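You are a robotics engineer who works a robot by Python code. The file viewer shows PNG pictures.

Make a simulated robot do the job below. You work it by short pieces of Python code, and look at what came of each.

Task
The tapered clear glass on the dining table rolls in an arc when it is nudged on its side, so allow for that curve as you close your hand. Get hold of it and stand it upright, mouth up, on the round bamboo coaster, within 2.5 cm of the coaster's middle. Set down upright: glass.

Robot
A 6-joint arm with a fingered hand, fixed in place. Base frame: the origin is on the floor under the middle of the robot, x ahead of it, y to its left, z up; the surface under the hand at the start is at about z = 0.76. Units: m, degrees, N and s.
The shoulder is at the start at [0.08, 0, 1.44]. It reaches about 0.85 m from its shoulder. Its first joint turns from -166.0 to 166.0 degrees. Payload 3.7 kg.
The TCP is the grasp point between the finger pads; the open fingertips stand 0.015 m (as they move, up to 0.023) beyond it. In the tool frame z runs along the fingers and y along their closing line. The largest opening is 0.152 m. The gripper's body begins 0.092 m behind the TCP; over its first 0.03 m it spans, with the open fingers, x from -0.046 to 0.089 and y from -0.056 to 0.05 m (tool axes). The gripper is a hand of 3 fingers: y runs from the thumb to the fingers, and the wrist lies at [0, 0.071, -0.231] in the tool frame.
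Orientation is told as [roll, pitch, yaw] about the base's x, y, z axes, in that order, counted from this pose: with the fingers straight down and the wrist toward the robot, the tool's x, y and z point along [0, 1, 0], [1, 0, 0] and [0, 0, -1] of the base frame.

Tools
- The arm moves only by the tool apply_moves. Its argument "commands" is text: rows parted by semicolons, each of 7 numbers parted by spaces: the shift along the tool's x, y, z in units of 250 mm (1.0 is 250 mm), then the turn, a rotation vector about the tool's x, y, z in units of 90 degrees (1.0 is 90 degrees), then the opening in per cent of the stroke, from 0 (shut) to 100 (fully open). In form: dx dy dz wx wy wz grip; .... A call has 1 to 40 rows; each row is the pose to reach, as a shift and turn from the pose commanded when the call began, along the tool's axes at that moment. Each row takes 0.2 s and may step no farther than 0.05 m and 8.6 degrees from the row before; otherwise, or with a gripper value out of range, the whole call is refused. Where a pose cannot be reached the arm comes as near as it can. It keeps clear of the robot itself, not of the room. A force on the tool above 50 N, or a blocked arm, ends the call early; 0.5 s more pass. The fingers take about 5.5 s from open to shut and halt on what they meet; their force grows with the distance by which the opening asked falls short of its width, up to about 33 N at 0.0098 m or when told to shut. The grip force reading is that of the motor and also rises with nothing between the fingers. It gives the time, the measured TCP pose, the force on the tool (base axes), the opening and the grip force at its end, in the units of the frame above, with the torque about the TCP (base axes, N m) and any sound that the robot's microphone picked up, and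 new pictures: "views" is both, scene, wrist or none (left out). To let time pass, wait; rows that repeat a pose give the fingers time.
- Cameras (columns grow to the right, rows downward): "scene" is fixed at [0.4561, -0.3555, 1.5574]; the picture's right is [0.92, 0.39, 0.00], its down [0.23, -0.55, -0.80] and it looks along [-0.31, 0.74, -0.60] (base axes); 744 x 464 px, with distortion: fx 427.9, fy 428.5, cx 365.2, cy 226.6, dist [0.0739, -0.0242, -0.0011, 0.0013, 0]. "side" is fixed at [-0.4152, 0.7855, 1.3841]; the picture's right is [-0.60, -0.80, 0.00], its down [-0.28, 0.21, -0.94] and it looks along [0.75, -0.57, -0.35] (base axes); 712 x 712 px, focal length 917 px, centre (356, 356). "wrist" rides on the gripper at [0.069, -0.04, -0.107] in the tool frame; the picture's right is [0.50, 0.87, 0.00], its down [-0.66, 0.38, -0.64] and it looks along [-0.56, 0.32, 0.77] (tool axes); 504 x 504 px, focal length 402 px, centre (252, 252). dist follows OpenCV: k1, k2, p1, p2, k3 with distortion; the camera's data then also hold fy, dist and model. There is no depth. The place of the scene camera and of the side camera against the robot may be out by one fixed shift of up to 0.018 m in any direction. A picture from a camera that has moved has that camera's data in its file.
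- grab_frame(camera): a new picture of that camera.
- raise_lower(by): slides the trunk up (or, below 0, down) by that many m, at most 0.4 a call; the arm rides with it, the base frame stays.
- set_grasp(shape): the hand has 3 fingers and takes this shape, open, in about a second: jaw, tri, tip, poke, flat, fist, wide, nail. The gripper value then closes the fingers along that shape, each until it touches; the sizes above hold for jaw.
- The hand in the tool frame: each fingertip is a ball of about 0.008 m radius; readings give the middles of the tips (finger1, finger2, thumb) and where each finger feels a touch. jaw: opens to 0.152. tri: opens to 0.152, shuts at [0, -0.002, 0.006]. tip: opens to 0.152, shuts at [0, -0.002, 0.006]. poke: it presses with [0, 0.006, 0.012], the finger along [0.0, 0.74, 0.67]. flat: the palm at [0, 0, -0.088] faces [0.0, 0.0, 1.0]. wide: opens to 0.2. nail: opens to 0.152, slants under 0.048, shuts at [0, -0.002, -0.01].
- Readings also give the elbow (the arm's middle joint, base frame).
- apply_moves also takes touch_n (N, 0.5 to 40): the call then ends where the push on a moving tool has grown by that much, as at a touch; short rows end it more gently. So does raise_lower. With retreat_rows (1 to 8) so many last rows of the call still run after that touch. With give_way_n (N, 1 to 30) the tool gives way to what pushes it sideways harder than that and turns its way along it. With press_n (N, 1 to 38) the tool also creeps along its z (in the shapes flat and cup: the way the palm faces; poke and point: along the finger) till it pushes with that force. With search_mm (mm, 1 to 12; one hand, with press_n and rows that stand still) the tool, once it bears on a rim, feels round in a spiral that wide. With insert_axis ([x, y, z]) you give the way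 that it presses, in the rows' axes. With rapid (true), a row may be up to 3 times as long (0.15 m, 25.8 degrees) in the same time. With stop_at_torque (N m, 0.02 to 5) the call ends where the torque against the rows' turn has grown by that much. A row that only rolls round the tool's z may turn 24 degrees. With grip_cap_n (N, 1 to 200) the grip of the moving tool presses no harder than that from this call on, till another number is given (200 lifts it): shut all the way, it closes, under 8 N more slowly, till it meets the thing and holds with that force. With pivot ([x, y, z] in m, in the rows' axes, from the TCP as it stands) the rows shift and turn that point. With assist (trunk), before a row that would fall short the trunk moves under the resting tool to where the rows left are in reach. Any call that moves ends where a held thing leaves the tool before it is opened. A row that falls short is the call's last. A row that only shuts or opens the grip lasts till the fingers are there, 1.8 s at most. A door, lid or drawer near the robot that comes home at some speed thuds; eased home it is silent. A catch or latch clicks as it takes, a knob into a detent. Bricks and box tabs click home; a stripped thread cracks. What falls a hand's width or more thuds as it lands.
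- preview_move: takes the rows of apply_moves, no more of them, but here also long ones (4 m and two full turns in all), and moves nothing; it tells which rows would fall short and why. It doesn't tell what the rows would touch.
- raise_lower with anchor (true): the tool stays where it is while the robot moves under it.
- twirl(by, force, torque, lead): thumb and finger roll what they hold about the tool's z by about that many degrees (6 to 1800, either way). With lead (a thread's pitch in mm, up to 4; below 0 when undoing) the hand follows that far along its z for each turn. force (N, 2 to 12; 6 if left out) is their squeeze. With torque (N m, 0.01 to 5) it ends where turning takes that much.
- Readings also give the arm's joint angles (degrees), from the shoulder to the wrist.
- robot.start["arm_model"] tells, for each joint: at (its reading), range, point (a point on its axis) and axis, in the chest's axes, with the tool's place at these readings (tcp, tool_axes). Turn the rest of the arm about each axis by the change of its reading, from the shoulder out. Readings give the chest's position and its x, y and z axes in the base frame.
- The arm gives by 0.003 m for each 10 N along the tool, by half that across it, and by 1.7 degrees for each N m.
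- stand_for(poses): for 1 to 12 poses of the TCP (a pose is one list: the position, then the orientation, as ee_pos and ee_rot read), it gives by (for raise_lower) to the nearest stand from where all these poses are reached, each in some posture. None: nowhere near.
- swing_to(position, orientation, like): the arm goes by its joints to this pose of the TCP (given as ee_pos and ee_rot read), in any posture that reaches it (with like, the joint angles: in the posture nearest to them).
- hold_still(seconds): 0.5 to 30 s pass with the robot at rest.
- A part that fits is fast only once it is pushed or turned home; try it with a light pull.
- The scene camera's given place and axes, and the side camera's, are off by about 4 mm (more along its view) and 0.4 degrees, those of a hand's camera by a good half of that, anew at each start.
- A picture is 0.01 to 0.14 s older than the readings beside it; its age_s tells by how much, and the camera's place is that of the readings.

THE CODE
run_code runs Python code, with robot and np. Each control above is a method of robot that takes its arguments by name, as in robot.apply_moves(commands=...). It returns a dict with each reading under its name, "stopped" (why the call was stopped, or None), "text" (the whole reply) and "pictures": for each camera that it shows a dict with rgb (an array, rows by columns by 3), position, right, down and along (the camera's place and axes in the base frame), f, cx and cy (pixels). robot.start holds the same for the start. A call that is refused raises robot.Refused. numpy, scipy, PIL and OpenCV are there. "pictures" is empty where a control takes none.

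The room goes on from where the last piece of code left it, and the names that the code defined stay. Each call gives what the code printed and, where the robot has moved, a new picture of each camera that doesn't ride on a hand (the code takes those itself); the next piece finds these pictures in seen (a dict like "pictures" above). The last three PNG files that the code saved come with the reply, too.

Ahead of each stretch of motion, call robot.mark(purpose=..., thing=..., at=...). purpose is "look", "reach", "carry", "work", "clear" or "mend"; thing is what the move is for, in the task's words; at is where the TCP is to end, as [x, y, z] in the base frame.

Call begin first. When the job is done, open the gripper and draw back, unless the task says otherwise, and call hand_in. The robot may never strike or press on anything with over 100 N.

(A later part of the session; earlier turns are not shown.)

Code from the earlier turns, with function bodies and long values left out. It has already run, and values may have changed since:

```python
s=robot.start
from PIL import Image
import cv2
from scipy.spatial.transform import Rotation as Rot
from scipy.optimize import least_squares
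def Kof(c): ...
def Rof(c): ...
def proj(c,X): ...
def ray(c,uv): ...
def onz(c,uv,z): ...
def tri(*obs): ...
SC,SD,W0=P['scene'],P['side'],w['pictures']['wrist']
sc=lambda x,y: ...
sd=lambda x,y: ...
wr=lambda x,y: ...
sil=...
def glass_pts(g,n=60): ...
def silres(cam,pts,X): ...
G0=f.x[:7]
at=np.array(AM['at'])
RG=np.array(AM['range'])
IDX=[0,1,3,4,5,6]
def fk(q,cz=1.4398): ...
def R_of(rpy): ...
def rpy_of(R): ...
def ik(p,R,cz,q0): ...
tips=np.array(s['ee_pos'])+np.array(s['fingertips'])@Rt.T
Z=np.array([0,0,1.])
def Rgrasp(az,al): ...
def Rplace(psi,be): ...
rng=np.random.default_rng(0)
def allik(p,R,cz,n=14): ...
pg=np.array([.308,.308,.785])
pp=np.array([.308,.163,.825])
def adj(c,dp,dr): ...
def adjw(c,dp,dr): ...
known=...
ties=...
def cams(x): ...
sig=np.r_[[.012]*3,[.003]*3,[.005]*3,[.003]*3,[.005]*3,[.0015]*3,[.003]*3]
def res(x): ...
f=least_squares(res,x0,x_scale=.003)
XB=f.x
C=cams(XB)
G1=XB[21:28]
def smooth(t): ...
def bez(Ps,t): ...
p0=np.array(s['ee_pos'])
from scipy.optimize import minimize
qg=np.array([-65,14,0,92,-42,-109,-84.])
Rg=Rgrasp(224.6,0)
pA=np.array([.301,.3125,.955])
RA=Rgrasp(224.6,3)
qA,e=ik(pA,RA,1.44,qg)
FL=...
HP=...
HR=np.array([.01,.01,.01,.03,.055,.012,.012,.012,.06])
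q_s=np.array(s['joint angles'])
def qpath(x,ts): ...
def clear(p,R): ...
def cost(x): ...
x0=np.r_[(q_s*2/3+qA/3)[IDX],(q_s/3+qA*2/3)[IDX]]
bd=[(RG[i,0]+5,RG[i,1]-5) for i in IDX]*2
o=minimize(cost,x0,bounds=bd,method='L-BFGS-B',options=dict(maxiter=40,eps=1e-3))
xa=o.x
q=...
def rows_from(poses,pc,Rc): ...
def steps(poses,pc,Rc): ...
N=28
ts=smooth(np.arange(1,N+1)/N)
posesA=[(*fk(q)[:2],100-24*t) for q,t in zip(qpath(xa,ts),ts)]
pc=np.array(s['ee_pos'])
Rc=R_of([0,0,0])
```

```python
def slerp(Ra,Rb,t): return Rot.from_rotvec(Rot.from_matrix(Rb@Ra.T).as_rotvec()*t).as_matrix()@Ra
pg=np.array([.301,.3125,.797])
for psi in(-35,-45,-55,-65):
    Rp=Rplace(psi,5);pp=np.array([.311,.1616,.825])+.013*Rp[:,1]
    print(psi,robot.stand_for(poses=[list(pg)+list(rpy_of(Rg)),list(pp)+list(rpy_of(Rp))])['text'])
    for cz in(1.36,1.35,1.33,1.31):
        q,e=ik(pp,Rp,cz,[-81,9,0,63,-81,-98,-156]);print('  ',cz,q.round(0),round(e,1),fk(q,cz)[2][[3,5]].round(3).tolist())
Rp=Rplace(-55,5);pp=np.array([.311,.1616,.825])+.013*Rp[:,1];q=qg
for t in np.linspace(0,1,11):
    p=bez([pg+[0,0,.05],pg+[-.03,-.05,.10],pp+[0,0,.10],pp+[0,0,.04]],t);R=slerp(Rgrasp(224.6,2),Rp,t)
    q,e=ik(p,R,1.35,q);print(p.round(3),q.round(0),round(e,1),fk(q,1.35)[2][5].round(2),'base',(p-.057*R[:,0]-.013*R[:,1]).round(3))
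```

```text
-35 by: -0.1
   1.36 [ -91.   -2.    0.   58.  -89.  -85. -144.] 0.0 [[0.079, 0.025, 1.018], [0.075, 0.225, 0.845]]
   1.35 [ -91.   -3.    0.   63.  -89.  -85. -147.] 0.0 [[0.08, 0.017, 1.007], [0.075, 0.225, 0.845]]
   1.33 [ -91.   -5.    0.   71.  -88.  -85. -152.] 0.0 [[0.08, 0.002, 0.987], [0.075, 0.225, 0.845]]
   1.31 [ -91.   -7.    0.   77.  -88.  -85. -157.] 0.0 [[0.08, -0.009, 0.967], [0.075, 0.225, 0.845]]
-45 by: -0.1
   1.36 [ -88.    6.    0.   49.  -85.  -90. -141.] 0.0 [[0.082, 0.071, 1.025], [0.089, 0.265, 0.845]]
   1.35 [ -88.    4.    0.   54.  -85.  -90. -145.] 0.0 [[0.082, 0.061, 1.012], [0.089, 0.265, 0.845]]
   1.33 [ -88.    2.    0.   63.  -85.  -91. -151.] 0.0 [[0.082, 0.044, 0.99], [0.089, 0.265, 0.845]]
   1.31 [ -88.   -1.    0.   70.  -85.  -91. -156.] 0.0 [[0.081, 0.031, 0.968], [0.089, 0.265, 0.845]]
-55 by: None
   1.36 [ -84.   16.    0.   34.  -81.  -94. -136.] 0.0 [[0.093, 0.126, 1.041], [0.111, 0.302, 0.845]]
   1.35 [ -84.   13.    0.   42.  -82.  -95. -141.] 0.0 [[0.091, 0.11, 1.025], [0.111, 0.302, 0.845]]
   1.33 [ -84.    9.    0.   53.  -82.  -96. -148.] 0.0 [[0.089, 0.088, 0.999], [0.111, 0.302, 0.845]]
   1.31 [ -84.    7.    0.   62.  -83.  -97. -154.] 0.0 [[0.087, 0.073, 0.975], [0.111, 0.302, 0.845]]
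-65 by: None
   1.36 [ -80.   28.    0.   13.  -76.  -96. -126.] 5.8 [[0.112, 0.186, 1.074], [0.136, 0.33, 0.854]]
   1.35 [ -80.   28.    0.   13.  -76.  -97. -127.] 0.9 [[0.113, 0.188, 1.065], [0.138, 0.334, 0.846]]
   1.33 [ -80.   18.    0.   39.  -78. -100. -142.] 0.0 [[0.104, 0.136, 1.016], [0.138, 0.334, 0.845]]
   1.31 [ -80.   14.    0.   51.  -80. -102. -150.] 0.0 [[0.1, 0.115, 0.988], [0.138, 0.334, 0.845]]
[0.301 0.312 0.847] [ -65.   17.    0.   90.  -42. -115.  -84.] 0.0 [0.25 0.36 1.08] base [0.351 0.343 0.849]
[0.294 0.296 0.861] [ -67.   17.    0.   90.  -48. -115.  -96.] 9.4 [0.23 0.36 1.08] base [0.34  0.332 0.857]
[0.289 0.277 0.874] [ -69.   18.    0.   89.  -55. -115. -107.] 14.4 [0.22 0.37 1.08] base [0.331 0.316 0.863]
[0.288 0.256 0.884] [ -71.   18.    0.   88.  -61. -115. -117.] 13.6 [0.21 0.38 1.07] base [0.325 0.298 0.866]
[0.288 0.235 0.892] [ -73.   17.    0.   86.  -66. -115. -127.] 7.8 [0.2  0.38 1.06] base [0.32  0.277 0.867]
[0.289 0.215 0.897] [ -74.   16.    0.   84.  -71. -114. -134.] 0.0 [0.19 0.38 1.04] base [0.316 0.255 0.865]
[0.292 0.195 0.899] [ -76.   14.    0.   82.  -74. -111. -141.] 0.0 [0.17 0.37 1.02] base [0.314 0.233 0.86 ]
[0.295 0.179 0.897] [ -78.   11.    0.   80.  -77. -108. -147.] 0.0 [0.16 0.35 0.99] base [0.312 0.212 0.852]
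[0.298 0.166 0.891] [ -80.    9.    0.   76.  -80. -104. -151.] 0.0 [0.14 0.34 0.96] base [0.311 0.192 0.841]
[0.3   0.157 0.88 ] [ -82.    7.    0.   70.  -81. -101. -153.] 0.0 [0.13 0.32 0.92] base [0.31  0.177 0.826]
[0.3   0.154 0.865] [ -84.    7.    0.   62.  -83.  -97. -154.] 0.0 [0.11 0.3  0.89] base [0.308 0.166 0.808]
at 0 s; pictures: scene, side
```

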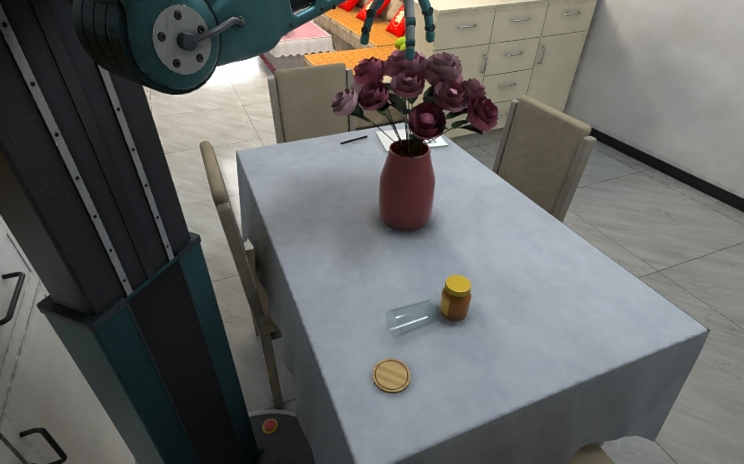

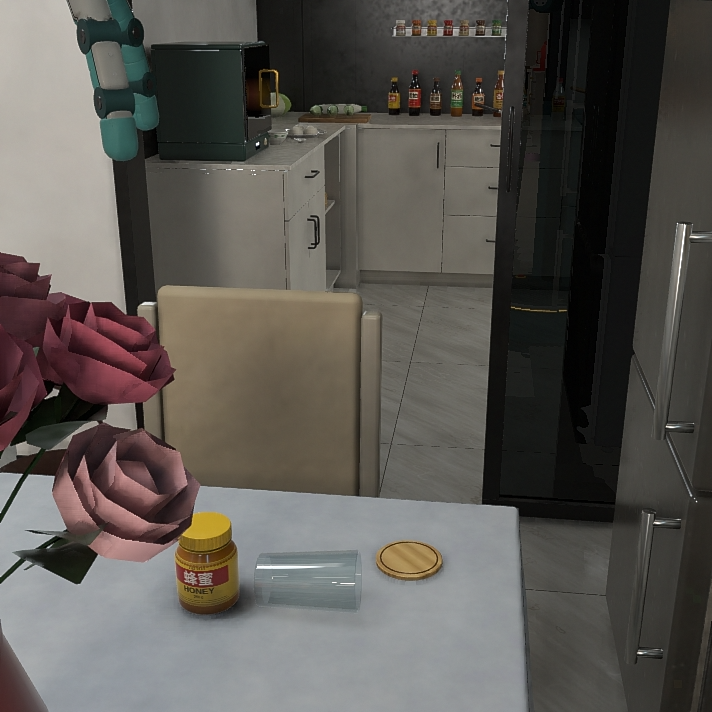

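```python
def resample(fn,vmax=.04,wmax=7.8,ramp=3,M=300):
    ts=np.linspace(0,1,M);F=[fn(t) for t in ts]
    ds=[max(np.linalg.norm(b[0]-a[0])/vmax,np.degrees(Rot.from_matrix(b[1]@a[1].T).magnitude())/wmax) for a,b in zip(F,F[1:])]
    S=np.r_[0,np.cumsum(ds)];n=1
    while True:
        v=np.array([min(1,(i+1)/(ramp+1),(n-i)/(ramp+1)) for i in range(n)])
        if v.sum()>=S[-1]:break
        n+=1
    return [fn(float(np.interp(u,S,ts))) for u in np.cumsum(v)/v.sum()*S[-1]]
pA=np.array([.301,.3125,.945]);RA=Rgrasp(224.6,6)
qA,e=ik(pA,RA,1.44,qg);print(qA,e)
posesA=resample(lambda t:(*fk(qpath(xa,[t])[0])[:2],100-24*t),ramp=2)
print(len(posesA),steps(posesA,pc,Rc),min(clear(p,R) for p,R,g in posesA[3:]))
pv=robot.preview_move(commands=rows_from(posesA,pc,Rc));print(pv['text'])
if pv['text'].startswith('every row is in reach'):
    robot.mark(purpose='reach',thing='glass',at=[.301,.3125,.797])
    r=robot.apply_moves(commands=rows_from(posesA,pc,Rc),views='wrist');print(r['text'])
    pc,Rc=posesA[-1][:2]
    rA=r;WA=robot.grab_frame(camera='wrist')['pictures']['wrist']
    Image.fromarray(WA['rgb']).resize((1008,1008),Image.BICUBIC).save('c.png')
```

```text
[ -65.996    14.751     0.       94.9594  -43.4316 -114.0666  -83.3164] 4.779413582409048e-13
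28 (np.float64(0.03974988431339277), np.float64(7.7637888512214355)) 0.08054648913934662
every row is in reach
fingertips at the last pose, as now bent (base frame): [[0.22, 0.292, 0.931], [0.324, 0.394, 0.947], [0.361, 0.253, 0.939]]
t: 6.1
ee_pos: [0.3017, 0.3132, 0.9456]
ee_rot: [-6.4, 0.0, 134.6]
ft_force: [-0.9, -0.6, 0.1]
moment: [0.0, 0.01, 0.0]
width: 0.1155
grasp_force: 0.1
shape: jaw
fingertips: [[0.0578, 0.0336, 0.0052], [-0.0586, 0.032, 0.0056], [0.0001, -0.0662, 0.0055]]
joint angles: [-66.0, 14.6, 0.0, 95.4, -43.4, -114.0, -83.2]
elbow: [0.1309, 0.1076, 1.1165]
joints allow a turn about the tool's z of: [0.0, -90.0]
trunk travel left (down, up): [-0.8, 0.04]
chest position: [-0.0, 0.0004, 1.4395]
chest axes: [[1.0, 0.0, 0.0001], [0.0, 1.0, 0.0], [-0.0001, 0.0, 1.0]]
at 6 s; pictures: scene, side, c.png
```

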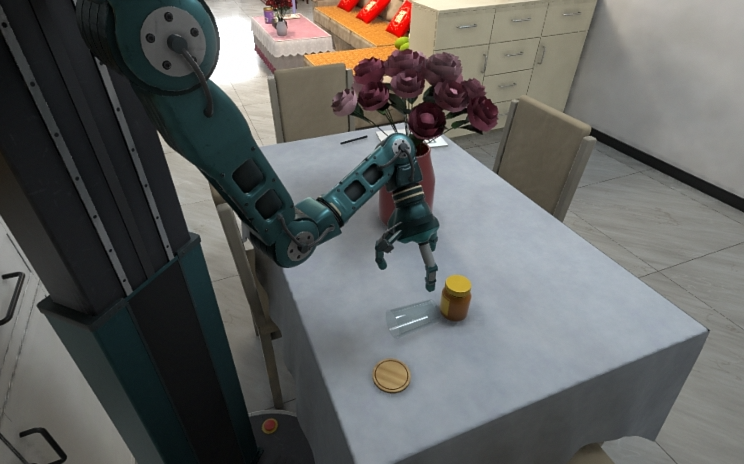

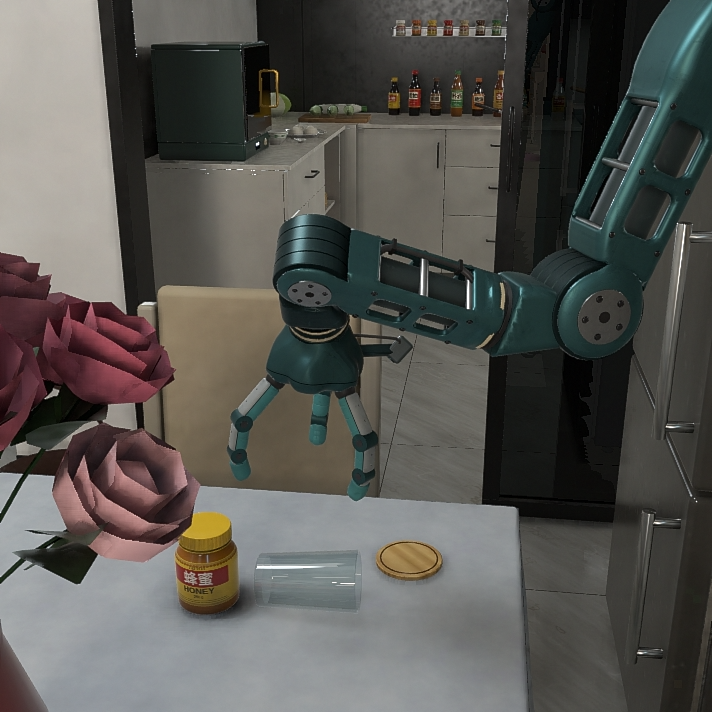

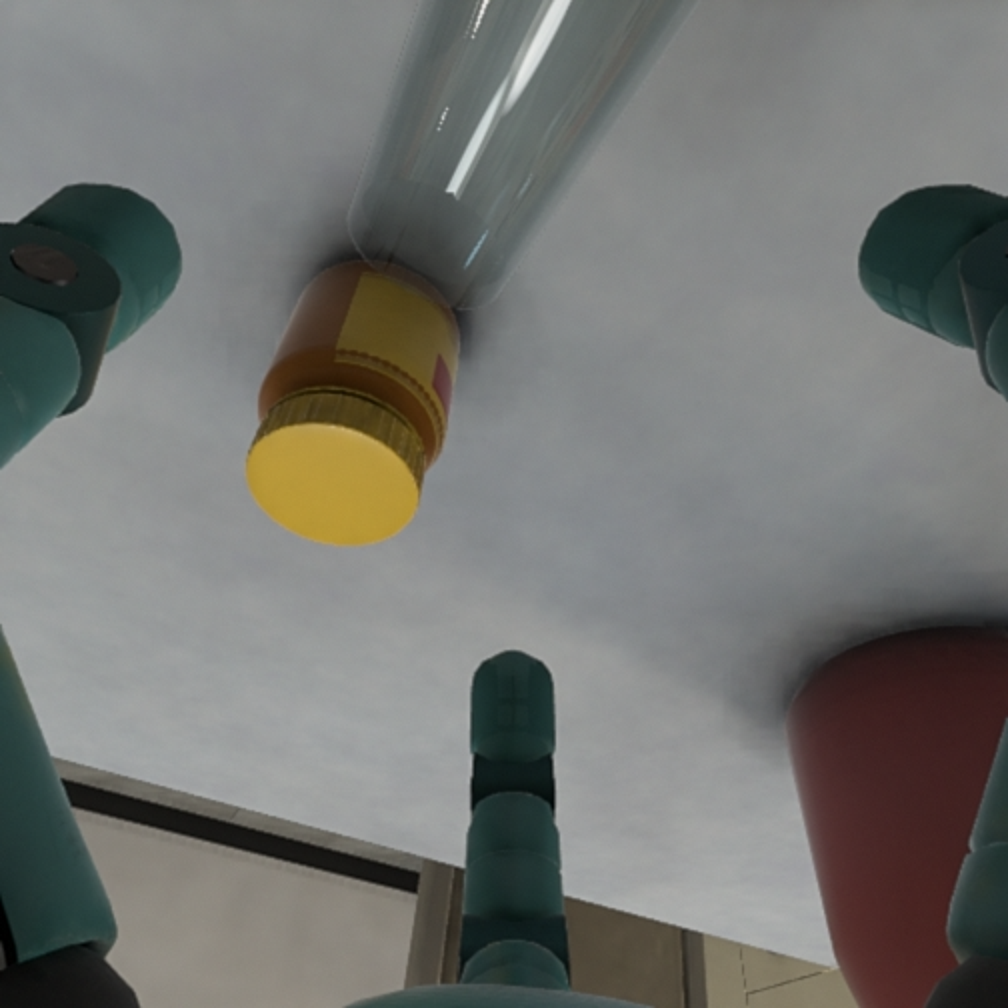

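```python
SA=dict(seen)
def tipsof(r): return np.array(r['ee_pos'])+np.array(r['fingertips'])@R_of(r['ee_rot']).T
def show(cam,img,box,k,name,pts=None,gain=1):
    im=np.array(Image.fromarray(np.clip(img*float(gain),0,255).astype(np.uint8)).crop(box).resize(((box[2]-box[0])*k,(box[3]-box[1])*k),Image.BICUBIC))
    if pts is not None:
        for u,v in proj(cam,pts):
            if abs(u)<5000 and abs(v)<5000: cv2.circle(im,(int(round((u+.5-box[0])*k)),int(round((v+.5-box[1])*k))),2,(255,0,0),-1)
    Image.fromarray(im).save(name)
tA=tipsof(rA);print(tA,proj(C['SC'],tA),proj(C['SD'],tA))
show(C['SC'],SA['scene']['rgb'],(355,200,475,320),8,'a.png',tA,1.4)
show(C['SD'],SA['side']['rgb'],(210,340,410,520),6,'b.png',tA,1.3)
show(WA,WA['rgb'],(100,0,380,280),4,'c.png',glass_pts(G1)[0],1.5)
```

```text
[[0.2376 0.2972 0.934 ]
 [0.3211 0.3773 0.9466]
 [0.3485 0.2664 0.9401]] [[382.9912 264.0305]
 [431.2891 247.307 ]
 [429.3951 285.5071]] [[355.0233 488.8827]
 [241.2514 469.0473]
 [316.5131 436.6862]]
at 6 s; pictures: a.png, b.png, c.png
```

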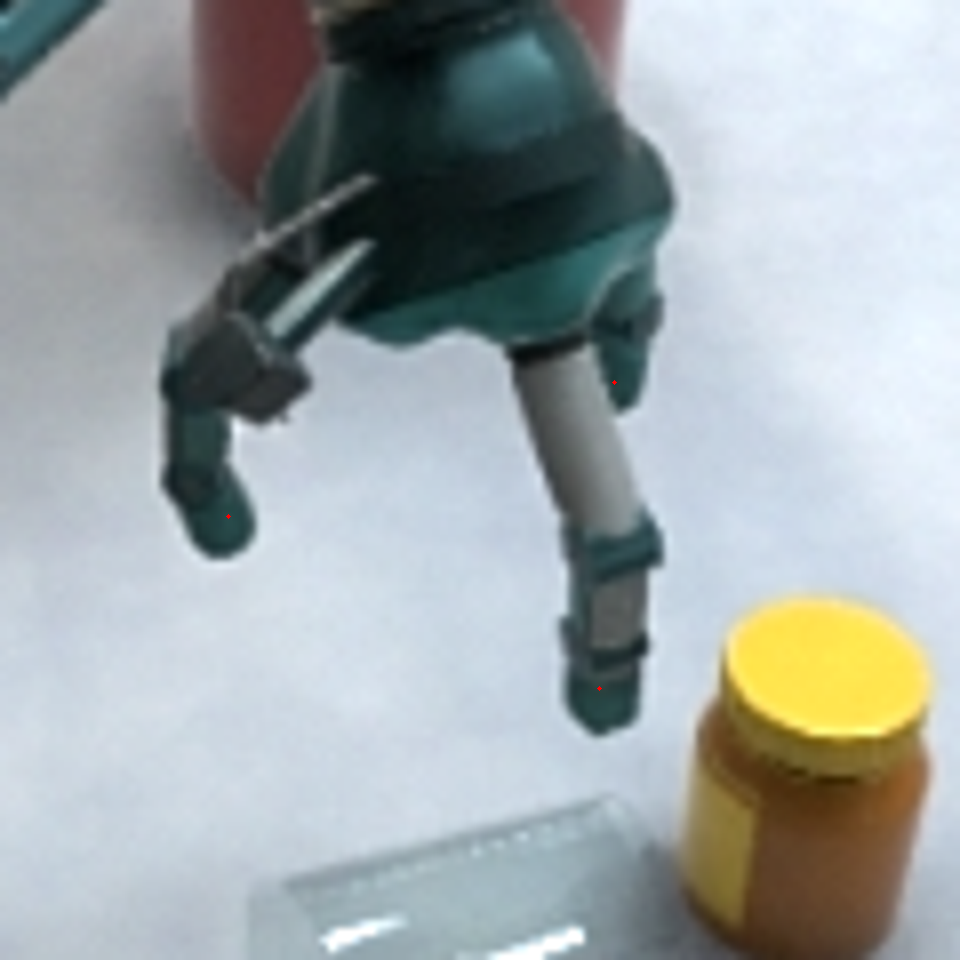

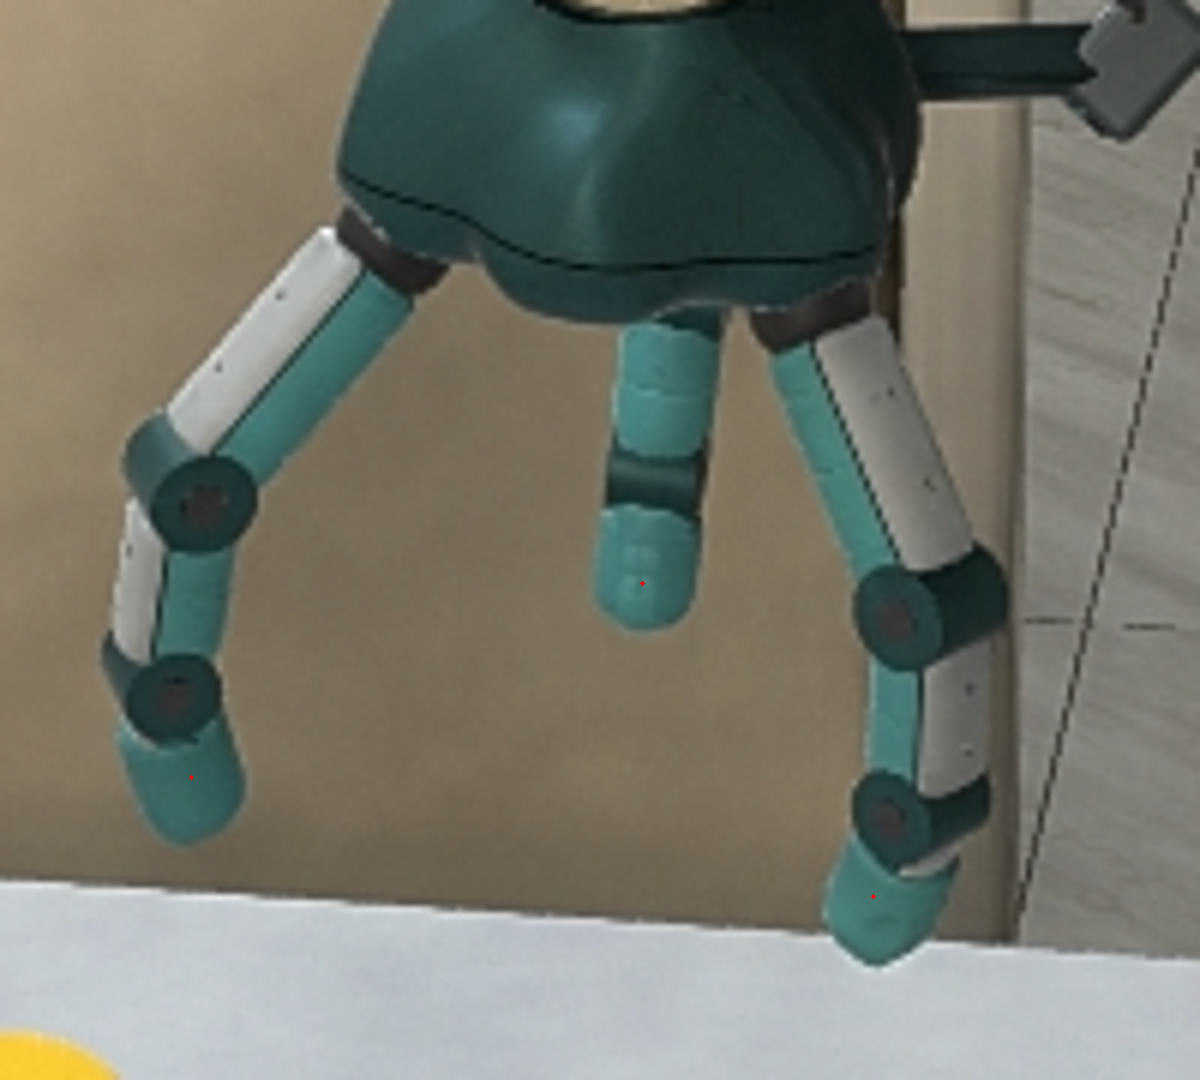

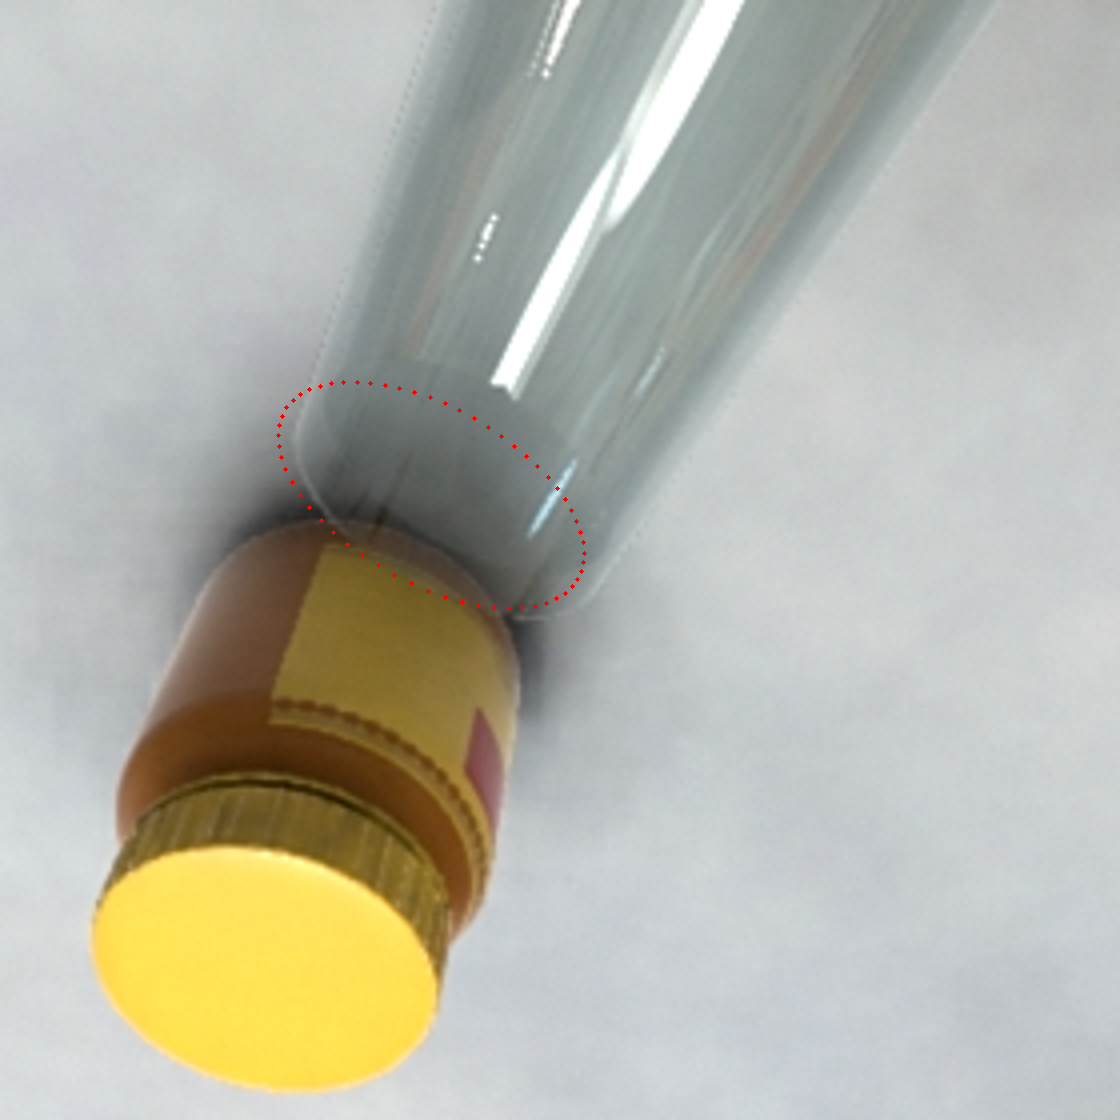

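```python
robot.mark(purpose='reach',thing='glass',at=[.301,.3125,.797])
r=robot.raise_lower(by=-0.095);print(r['text'])
pc=pc+np.array([0,0,-.095])
rB=r;WB=robot.grab_frame(camera='wrist')['pictures']['wrist']
show(WB,WB['rgb'],(60,0,440,380),3,'c.png',glass_pts(G1)[0],1.5)
```

```text
t: 7.8
ee_pos: [0.3012, 0.3146, 0.8505]
ee_rot: [-6.3, 0.0, 134.5]
ft_force: [0.5, 0.1, -0.2]
moment: [0.02, 0.01, -0.02]
width: 0.1155
grasp_force: 0.0
shape: jaw
fingertips: [[0.0578, 0.0336, 0.0052], [-0.0586, 0.032, 0.0056], [0.0001, -0.0662, 0.0055]]
joint angles: [-66.0, 14.8, 0.0, 95.2, -43.4, -114.2, -83.3]
elbow: [0.1296, 0.1125, 1.0213]
trunk travel left (down, up): [-0.705, 0.135]
chest position: [0.0004, -0.0004, 1.3448]
chest axes: [[1.0, 0.0, 0.0001], [0.0, 1.0, -0.0001], [-0.0001, 0.0001, 1.0]]
at 8 s; pictures: scene, side, c.png
```

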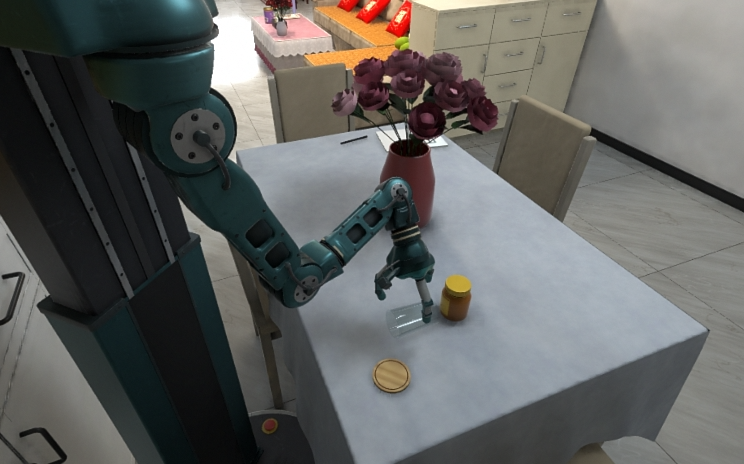

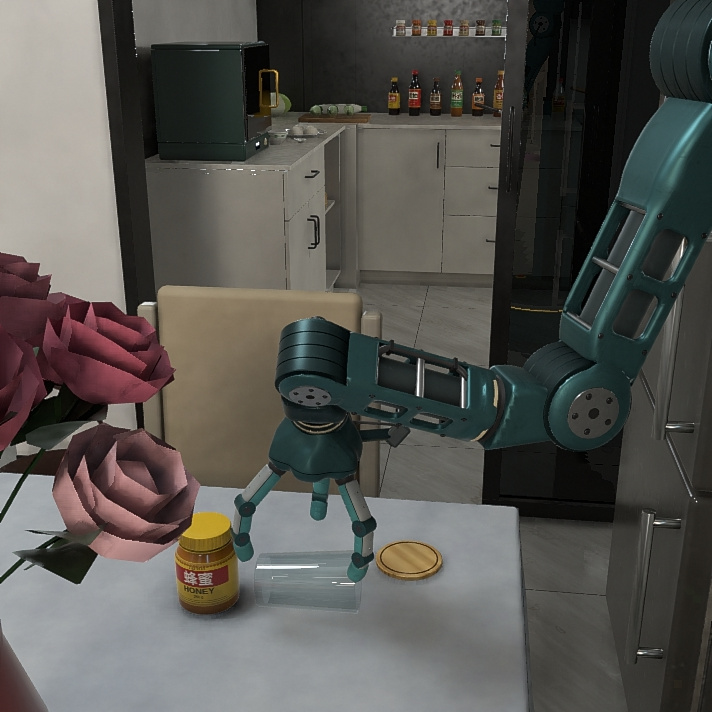

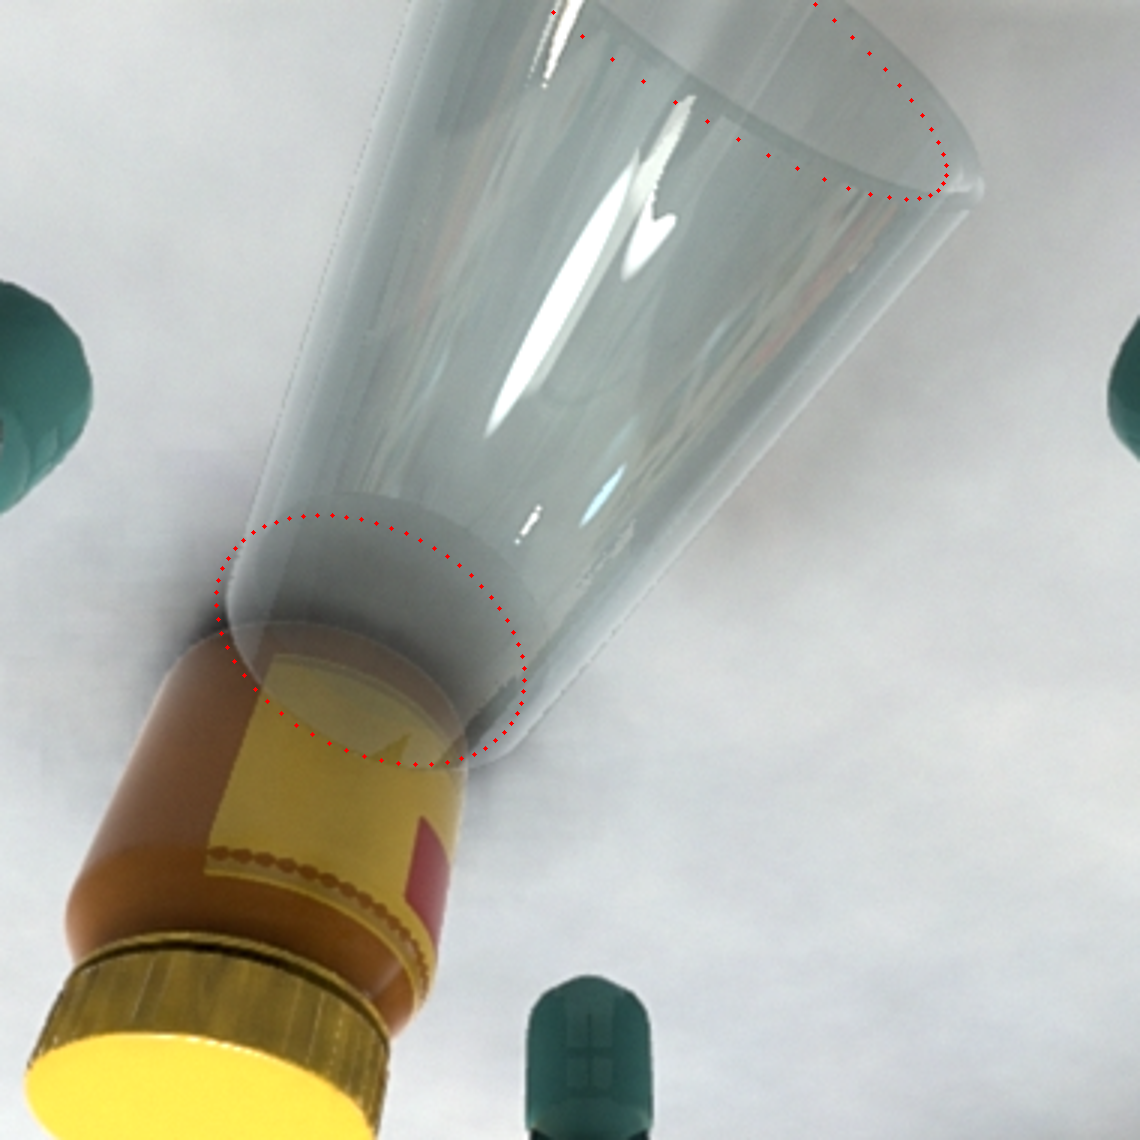

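```python
SB=dict(seen)
wa=lambda x,y:(100+x/4-.5,y/4-.5); wb=lambda x,y:(60+x/3-.5,y/3-.5)
sil['WA']=(WA,[wa(*p) for p in[(436,5),(370,200),(312,380),(296,440),(315,500),(540,619),(585,603),(640,525),(820,260),(998,5)]])
sil['WB']=(WB,[wb(*p) for p in[(408,4),(320,295),(240,545),(228,605),(250,675),(330,740),(430,769),(505,753),(600,650),(790,430),(978,208),(984,182),(960,120),(905,55),(848,4)]])
sa=lambda x,y:(355+x/8-.5,200+y/8-.5); sb=lambda x,y:(210+x/6-.5,340+y/6-.5)
known2=known+[('SC',tA[0],sa(222,519)),('SC',tA[2],sa(603,695)),('SD',tA[0],sb(877,902)),('SD',tA[1],sb(190,783)),('SD',tA[2],sb(645,578))]
lidpts={'WA':[wa(*p) for p in[(92,935),(130,870),(230,845),(350,880),(425,950),(438,1010),(390,1072),(300,1093),(190,1065),(115,1000)]],
 'SC':[sc(*p) for p in[(668,190),(700,150),(752,137),(815,158),(850,210),(825,250),(770,260),(700,238)]],
 'SD':[sd(*p) for p in[(235,108),(320,125),(356,172),(310,225),(210,245),(130,230)]],
 'W':[wr(*p) for p in[(910,400),(950,478),(1040,506),(1140,470),(1192,375),(960,308)]]}
def cams(x): return {'SC':adj(SC,x[0:3]+x[3:6],x[6:9]),'SD':adj(SD,x[0:3]+x[9:12],x[12:15]),'W':adjw(W0,x[15:18],x[18:21]),'WA':adjw(WA,x[15:18],x[18:21]),'WB':adjw(WB,x[15:18],x[18:21])}
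th=np.linspace(0,2*np.pi,60,endpoint=False);RING=np.c_[np.cos(th),np.sin(th),0*th]
def res(x):
    C=cams(x);r=list(x[:21]/sig)
    for k,X,uv in known2:r+=list((proj(C[k],X)[0]-uv)/(.8 if k=='SC' else 1.6))
    for i,t in enumerate(ties):
        if i==1:continue
        for k,uv in t.items():r+=list((proj(C[k],x[28+3*i:31+3*i])[0]-uv)/(.6 if i<2 else 2))
    for k,pts in lidpts.items():r+=list(np.array(silres(C[k],pts,x[31:34]+x[37]*RING))/1.)
    X,_,_=glass_pts(x[21:28])
    for k,(c,pts) in sil.items():r+=list(np.array(silres(C[k],pts,X))/1.)
    return np.array(r)
f=least_squares(res,np.r_[XB[:37],.03],x_scale=.003);print(f.x[:21],'\nglass',f.x[21:28],np.degrees(f.x[24]),'\n',f.x[28:],f.cost)
print('sd',np.sqrt(np.diag(np.linalg.inv(f.jac.T@f.jac)))[21:31])
XB=f.x;C=cams(XB);G2=XB[21:28]
X,gc,ga=glass_pts(G2);print(gc,ga)
show(C['WB'],WB['rgb'],(60,0,440,380),3,'c.png',X,1.5)
show(C['SD'],SB['side']['rgb'],(200,440,460,630),5,'b.png',np.vstack([X,tipsof(rB),XB[28:31]+.0415*RING]),1.2)
```

```text
[ 0.0091 -0.0014 -0.0096  0.0006  0.0015 -0.      0.0004 -0.0016 -0.0023 -0.     -0.0016 -0.0006  0.0003 -0.0002 -0.0001 -0.0013 -0.0002  0.0014
  0.002  -0.0013 -0.0035] 
glass [0.3104 0.3057 0.7615 3.9611 0.1096 0.0284 0.034 ] 226.9555652882935 
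 [ 0.3091  0.1625  0.7664  0.3877  0.3891  0.8557  0.3249 -0.042   0.7567  0.0286] 20.634648374587588
sd [0.0006 0.0006 0.0011 0.0039 0.0006 0.0002 0.0002 0.001  0.0011 0.0014]
[0.3104 0.3057 0.7926] [-0.6817 -0.7299  0.0512]
at 8 s; pictures: c.png, b.png
```

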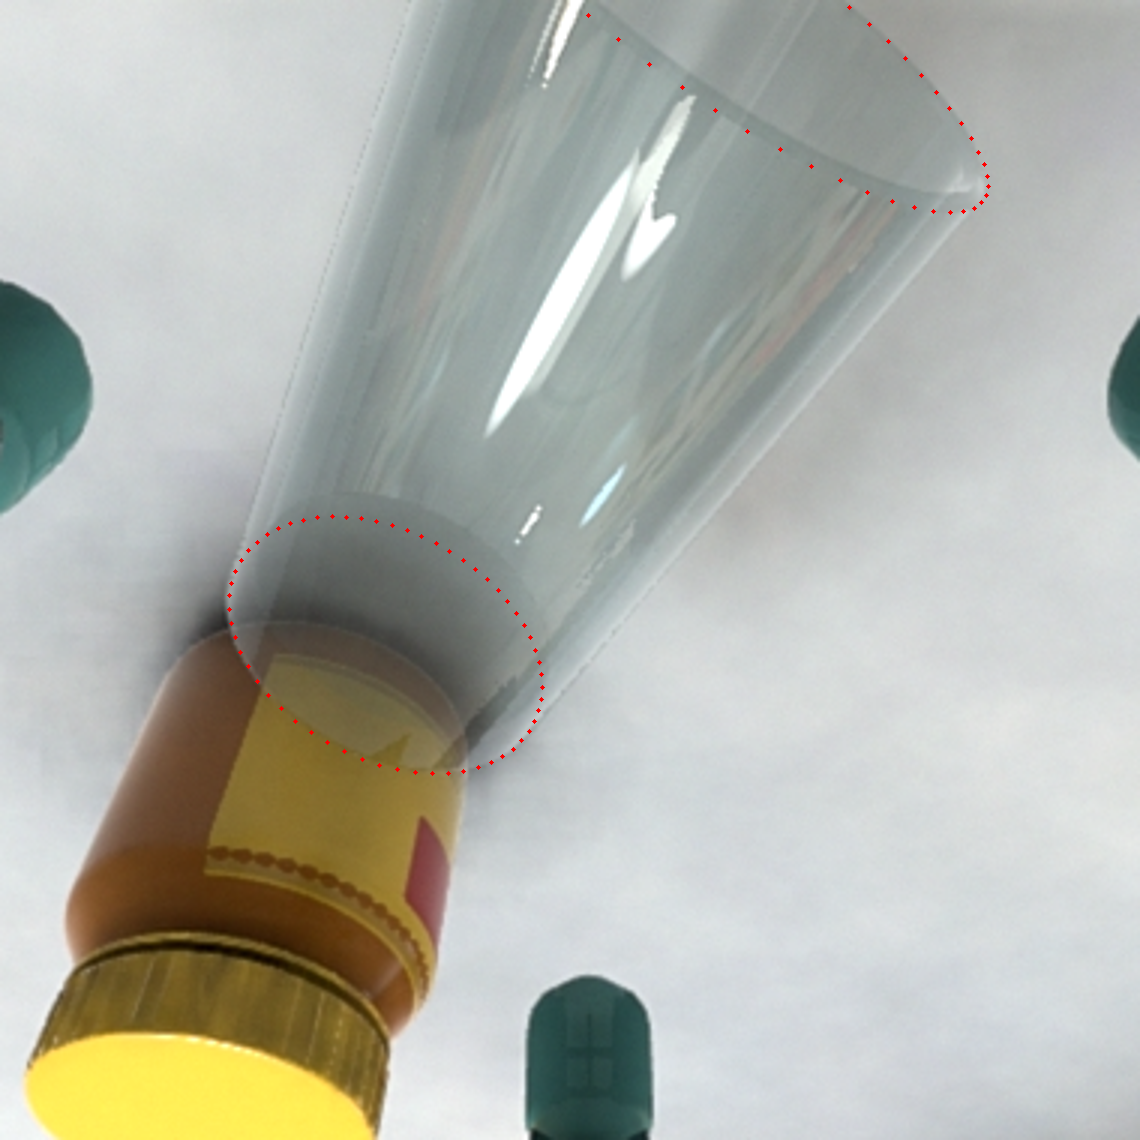

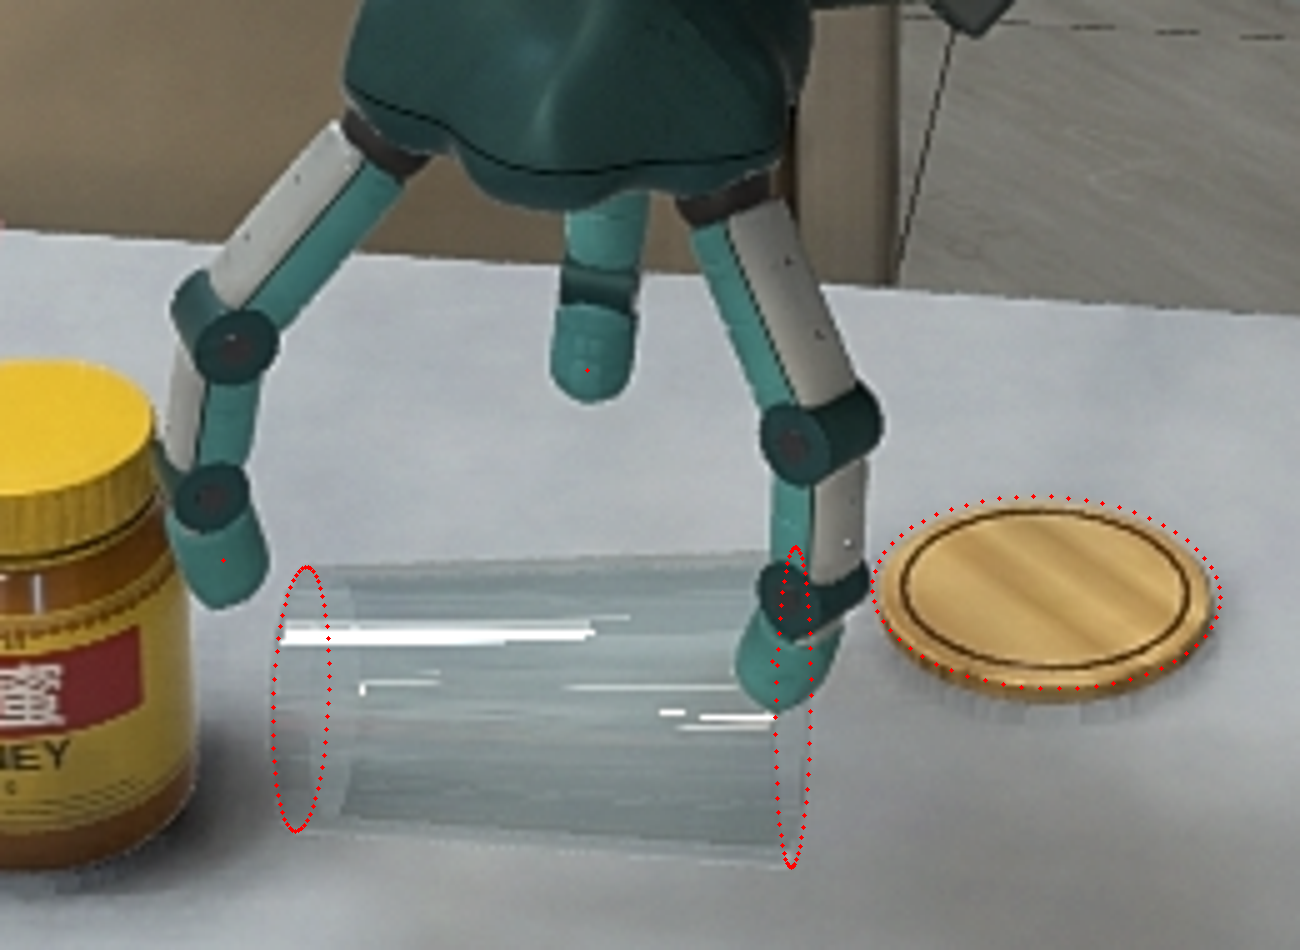

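```python
Rg=Rgrasp(224.0,2)
pg=gc+.0133*Rg[:,1]+.0015*Rg[:,0]+np.array([0,0,.001]);print(pg)
pc=np.array([.3012,.3140,.8503]);Rc=slerp(Rc,R_of(rB['ee_rot']),.5)
p_from,R_from=pc.copy(),Rc.copy()
poses=resample(lambda t:(bez([p_from,pg+[0,0,.03],pg],t),slerp(R_from,Rg,t),76),vmax=.014,ramp=2)
print(len(poses),[round(ik(p,R,1.3448,qg)[0][5],1) for p,R,g in poses])
robot.mark(purpose='reach',thing='glass',at=list(pg))
r=robot.apply_moves(commands=rows_from(poses,pc,Rc),touch_n=5);print(r['text'])
pc,Rc=poses[-1][:2];rC=r
WC=robot.grab_frame(camera='wrist')['pictures']['wrist']
cw=lambda W:adjw(W,XB[15:18],XB[18:21])
show(cw(WC),WC['rgb'],(0,0,504,504),2,'c.png',glass_pts(G2)[0],1.4)
def in_glass(T,c,a):
    u=np.cross(a,Z);u/=np.linalg.norm(u);v=np.cross(u,a);return (T-c)@np.c_[a,u,v]
print(in_glass(tipsof(r),gc,ga))
```

```text
[0.3001 0.3142 0.7936]
7 [np.float64(-113.7), np.float64(-112.9), np.float64(-111.6), np.float64(-110.2), np.float64(-108.8), np.float64(-107.8), np.float64(-107.3)]
t: 10.6
ee_pos: [0.2999, 0.313, 0.7928]
ee_rot: [-1.8, -0.2, 134.0]
ft_force: [0.4, 1.1, -0.7]
moment: [0.0, 0.03, 0.02]
width: 0.1155
grasp_force: 0.0
shape: jaw
fingertips: [[0.0578, 0.0336, 0.0052], [-0.0586, 0.032, 0.0056], [0.0001, -0.0662, 0.0055]]
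joint angles: [-65.1, 16.7, 0.0, 80.3, -39.4, -107.5, -76.9]
elbow: [0.1355, 0.1211, 1.0291]
joints allow a turn about the tool's z of: [10.0, -90.0]
trunk travel left (down, up): [-0.705, 0.135]
chest position: [0.0004, -0.0004, 1.3449]
chest axes: [[1.0, 0.0, 0.0001], [0.0, 1.0, -0.0001], [-0.0001, 0.0001, 1.0]]
[[ 0.0572  0.0492 -0.0097]
 [-0.0586  0.0416 -0.0005]
 [ 0.0049 -0.0534 -0.0058]]
at 11 s; pictures: scene, side, c.png
```

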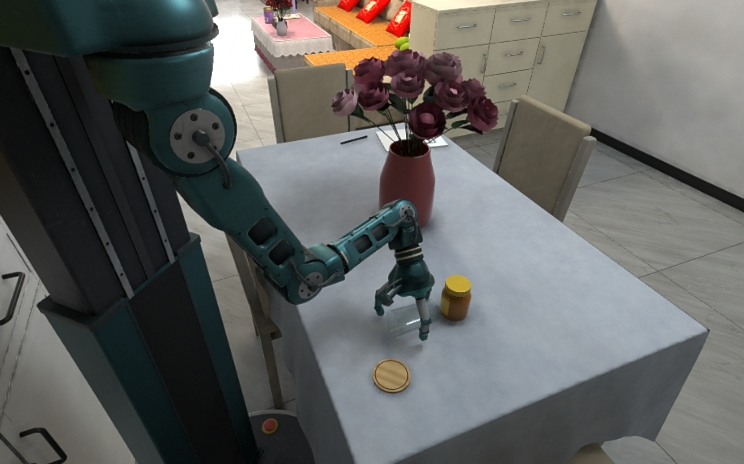

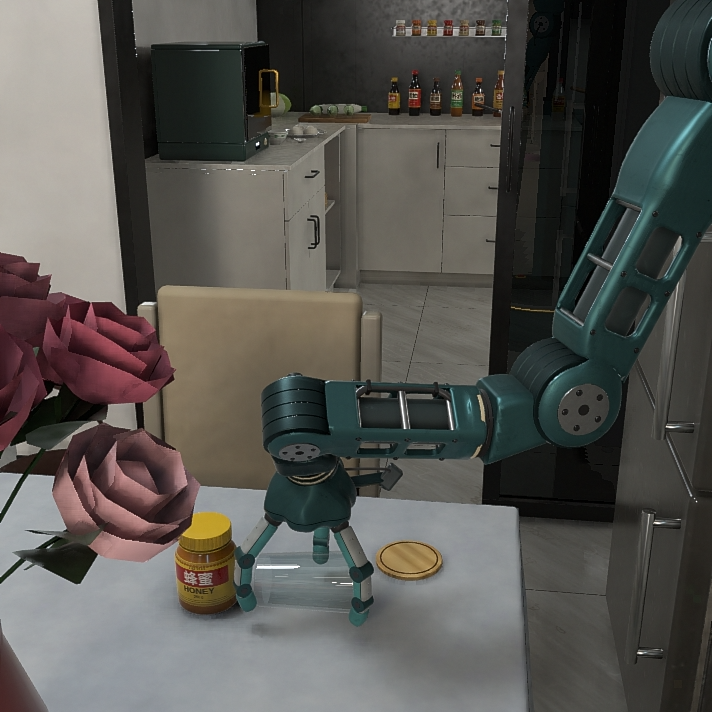

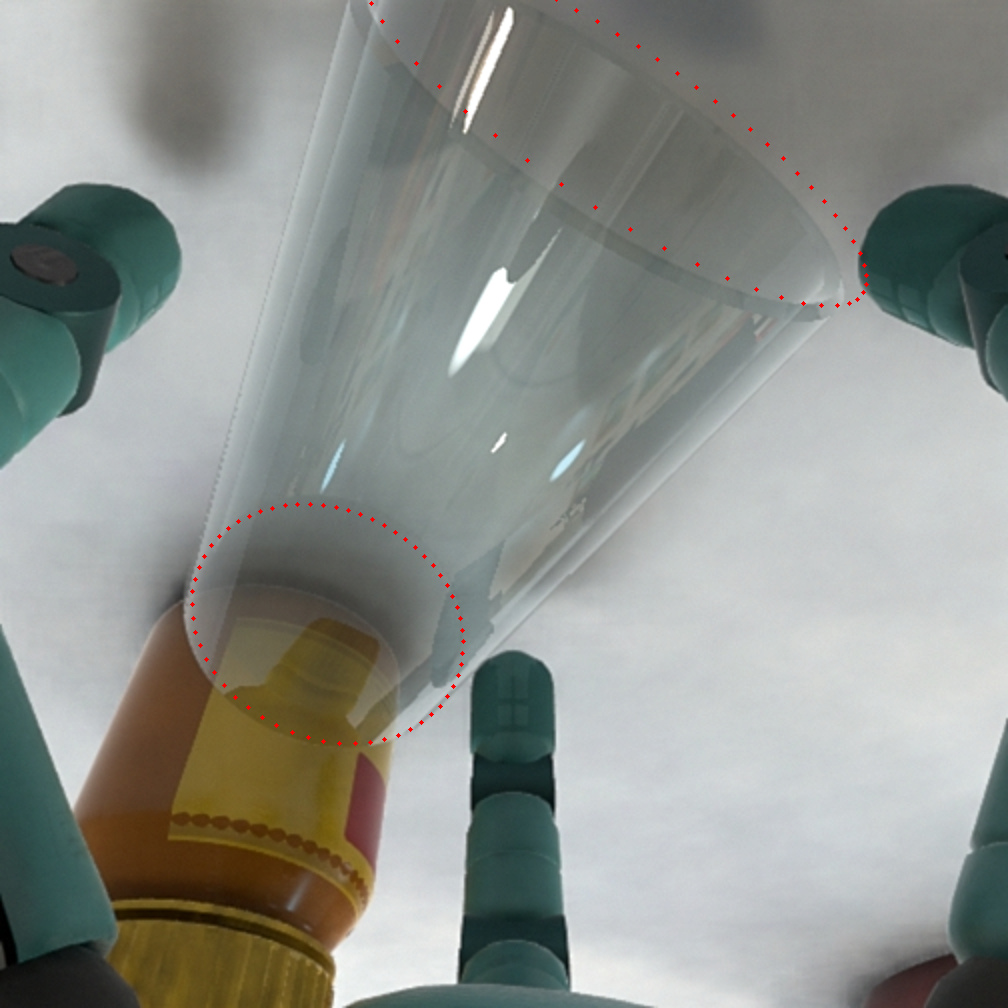

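```python
SCc=dict(seen)
w2=lambda x,y:(x/2-.5,y/2-.5)
ptsC=[w2(*p) for p in[(347,3),(270,280),(205,530),(184,610),(200,665),(260,722),(340,746),(400,738),(570,577),(700,445),(835,315),(846,290),(820,232),(740,140),(630,62),(540,8)]]
def resC(x):
    g=G2.copy();g[:4]+=x
    return np.r_[silres(cw(WC),ptsC,glass_pts(g)[0]),x/np.array([.002,.002,.001,.01])]
f=least_squares(resC,np.zeros(4),x_scale=.001);print(f.x,f.fun)
g=G2.copy();g[:4]+=f.x;X,gc2,ga2=glass_pts(g)
print(in_glass(tipsof(rC),gc2,ga2))
print(proj(cw(WC),tipsof(rC))*2+1,proj(WC,tipsof(rC))*2+1)
show(cw(WC),WC['rgb'],(0,0,504,504),2,'c.png',np.vstack([X,tipsof(rC)]),1.4)
show(C['SD'],SCc['side']['rgb'],(200,460,460,650),5,'b.png',np.vstack([glass_pts(G2)[0],tipsof(rC)]),1.2)
```

```text
[ 0.002   0.0013 -0.0003 -0.0014] [-1.1167  0.231  -0.7235  1.017   0.6058 -0.6425 -0.1371  1.95    0.7561 -0.9139 -0.1202 -1.2032 -1.349   1.5072 -0.0651  0.9543  0.9932  0.6456
 -0.3254 -0.1391]
[[ 0.0596  0.0497 -0.0095]
 [-0.0562  0.0422 -0.0003]
 [ 0.0071 -0.0529 -0.0056]]
[[928.091  243.3091]
 [508.7765 677.3238]
 [125.1419 240.275 ]] [[912.4911 242.2302]
 [502.696  673.6638]
 [118.4037 241.673 ]]
at 11 s; pictures: c.png, b.png
```

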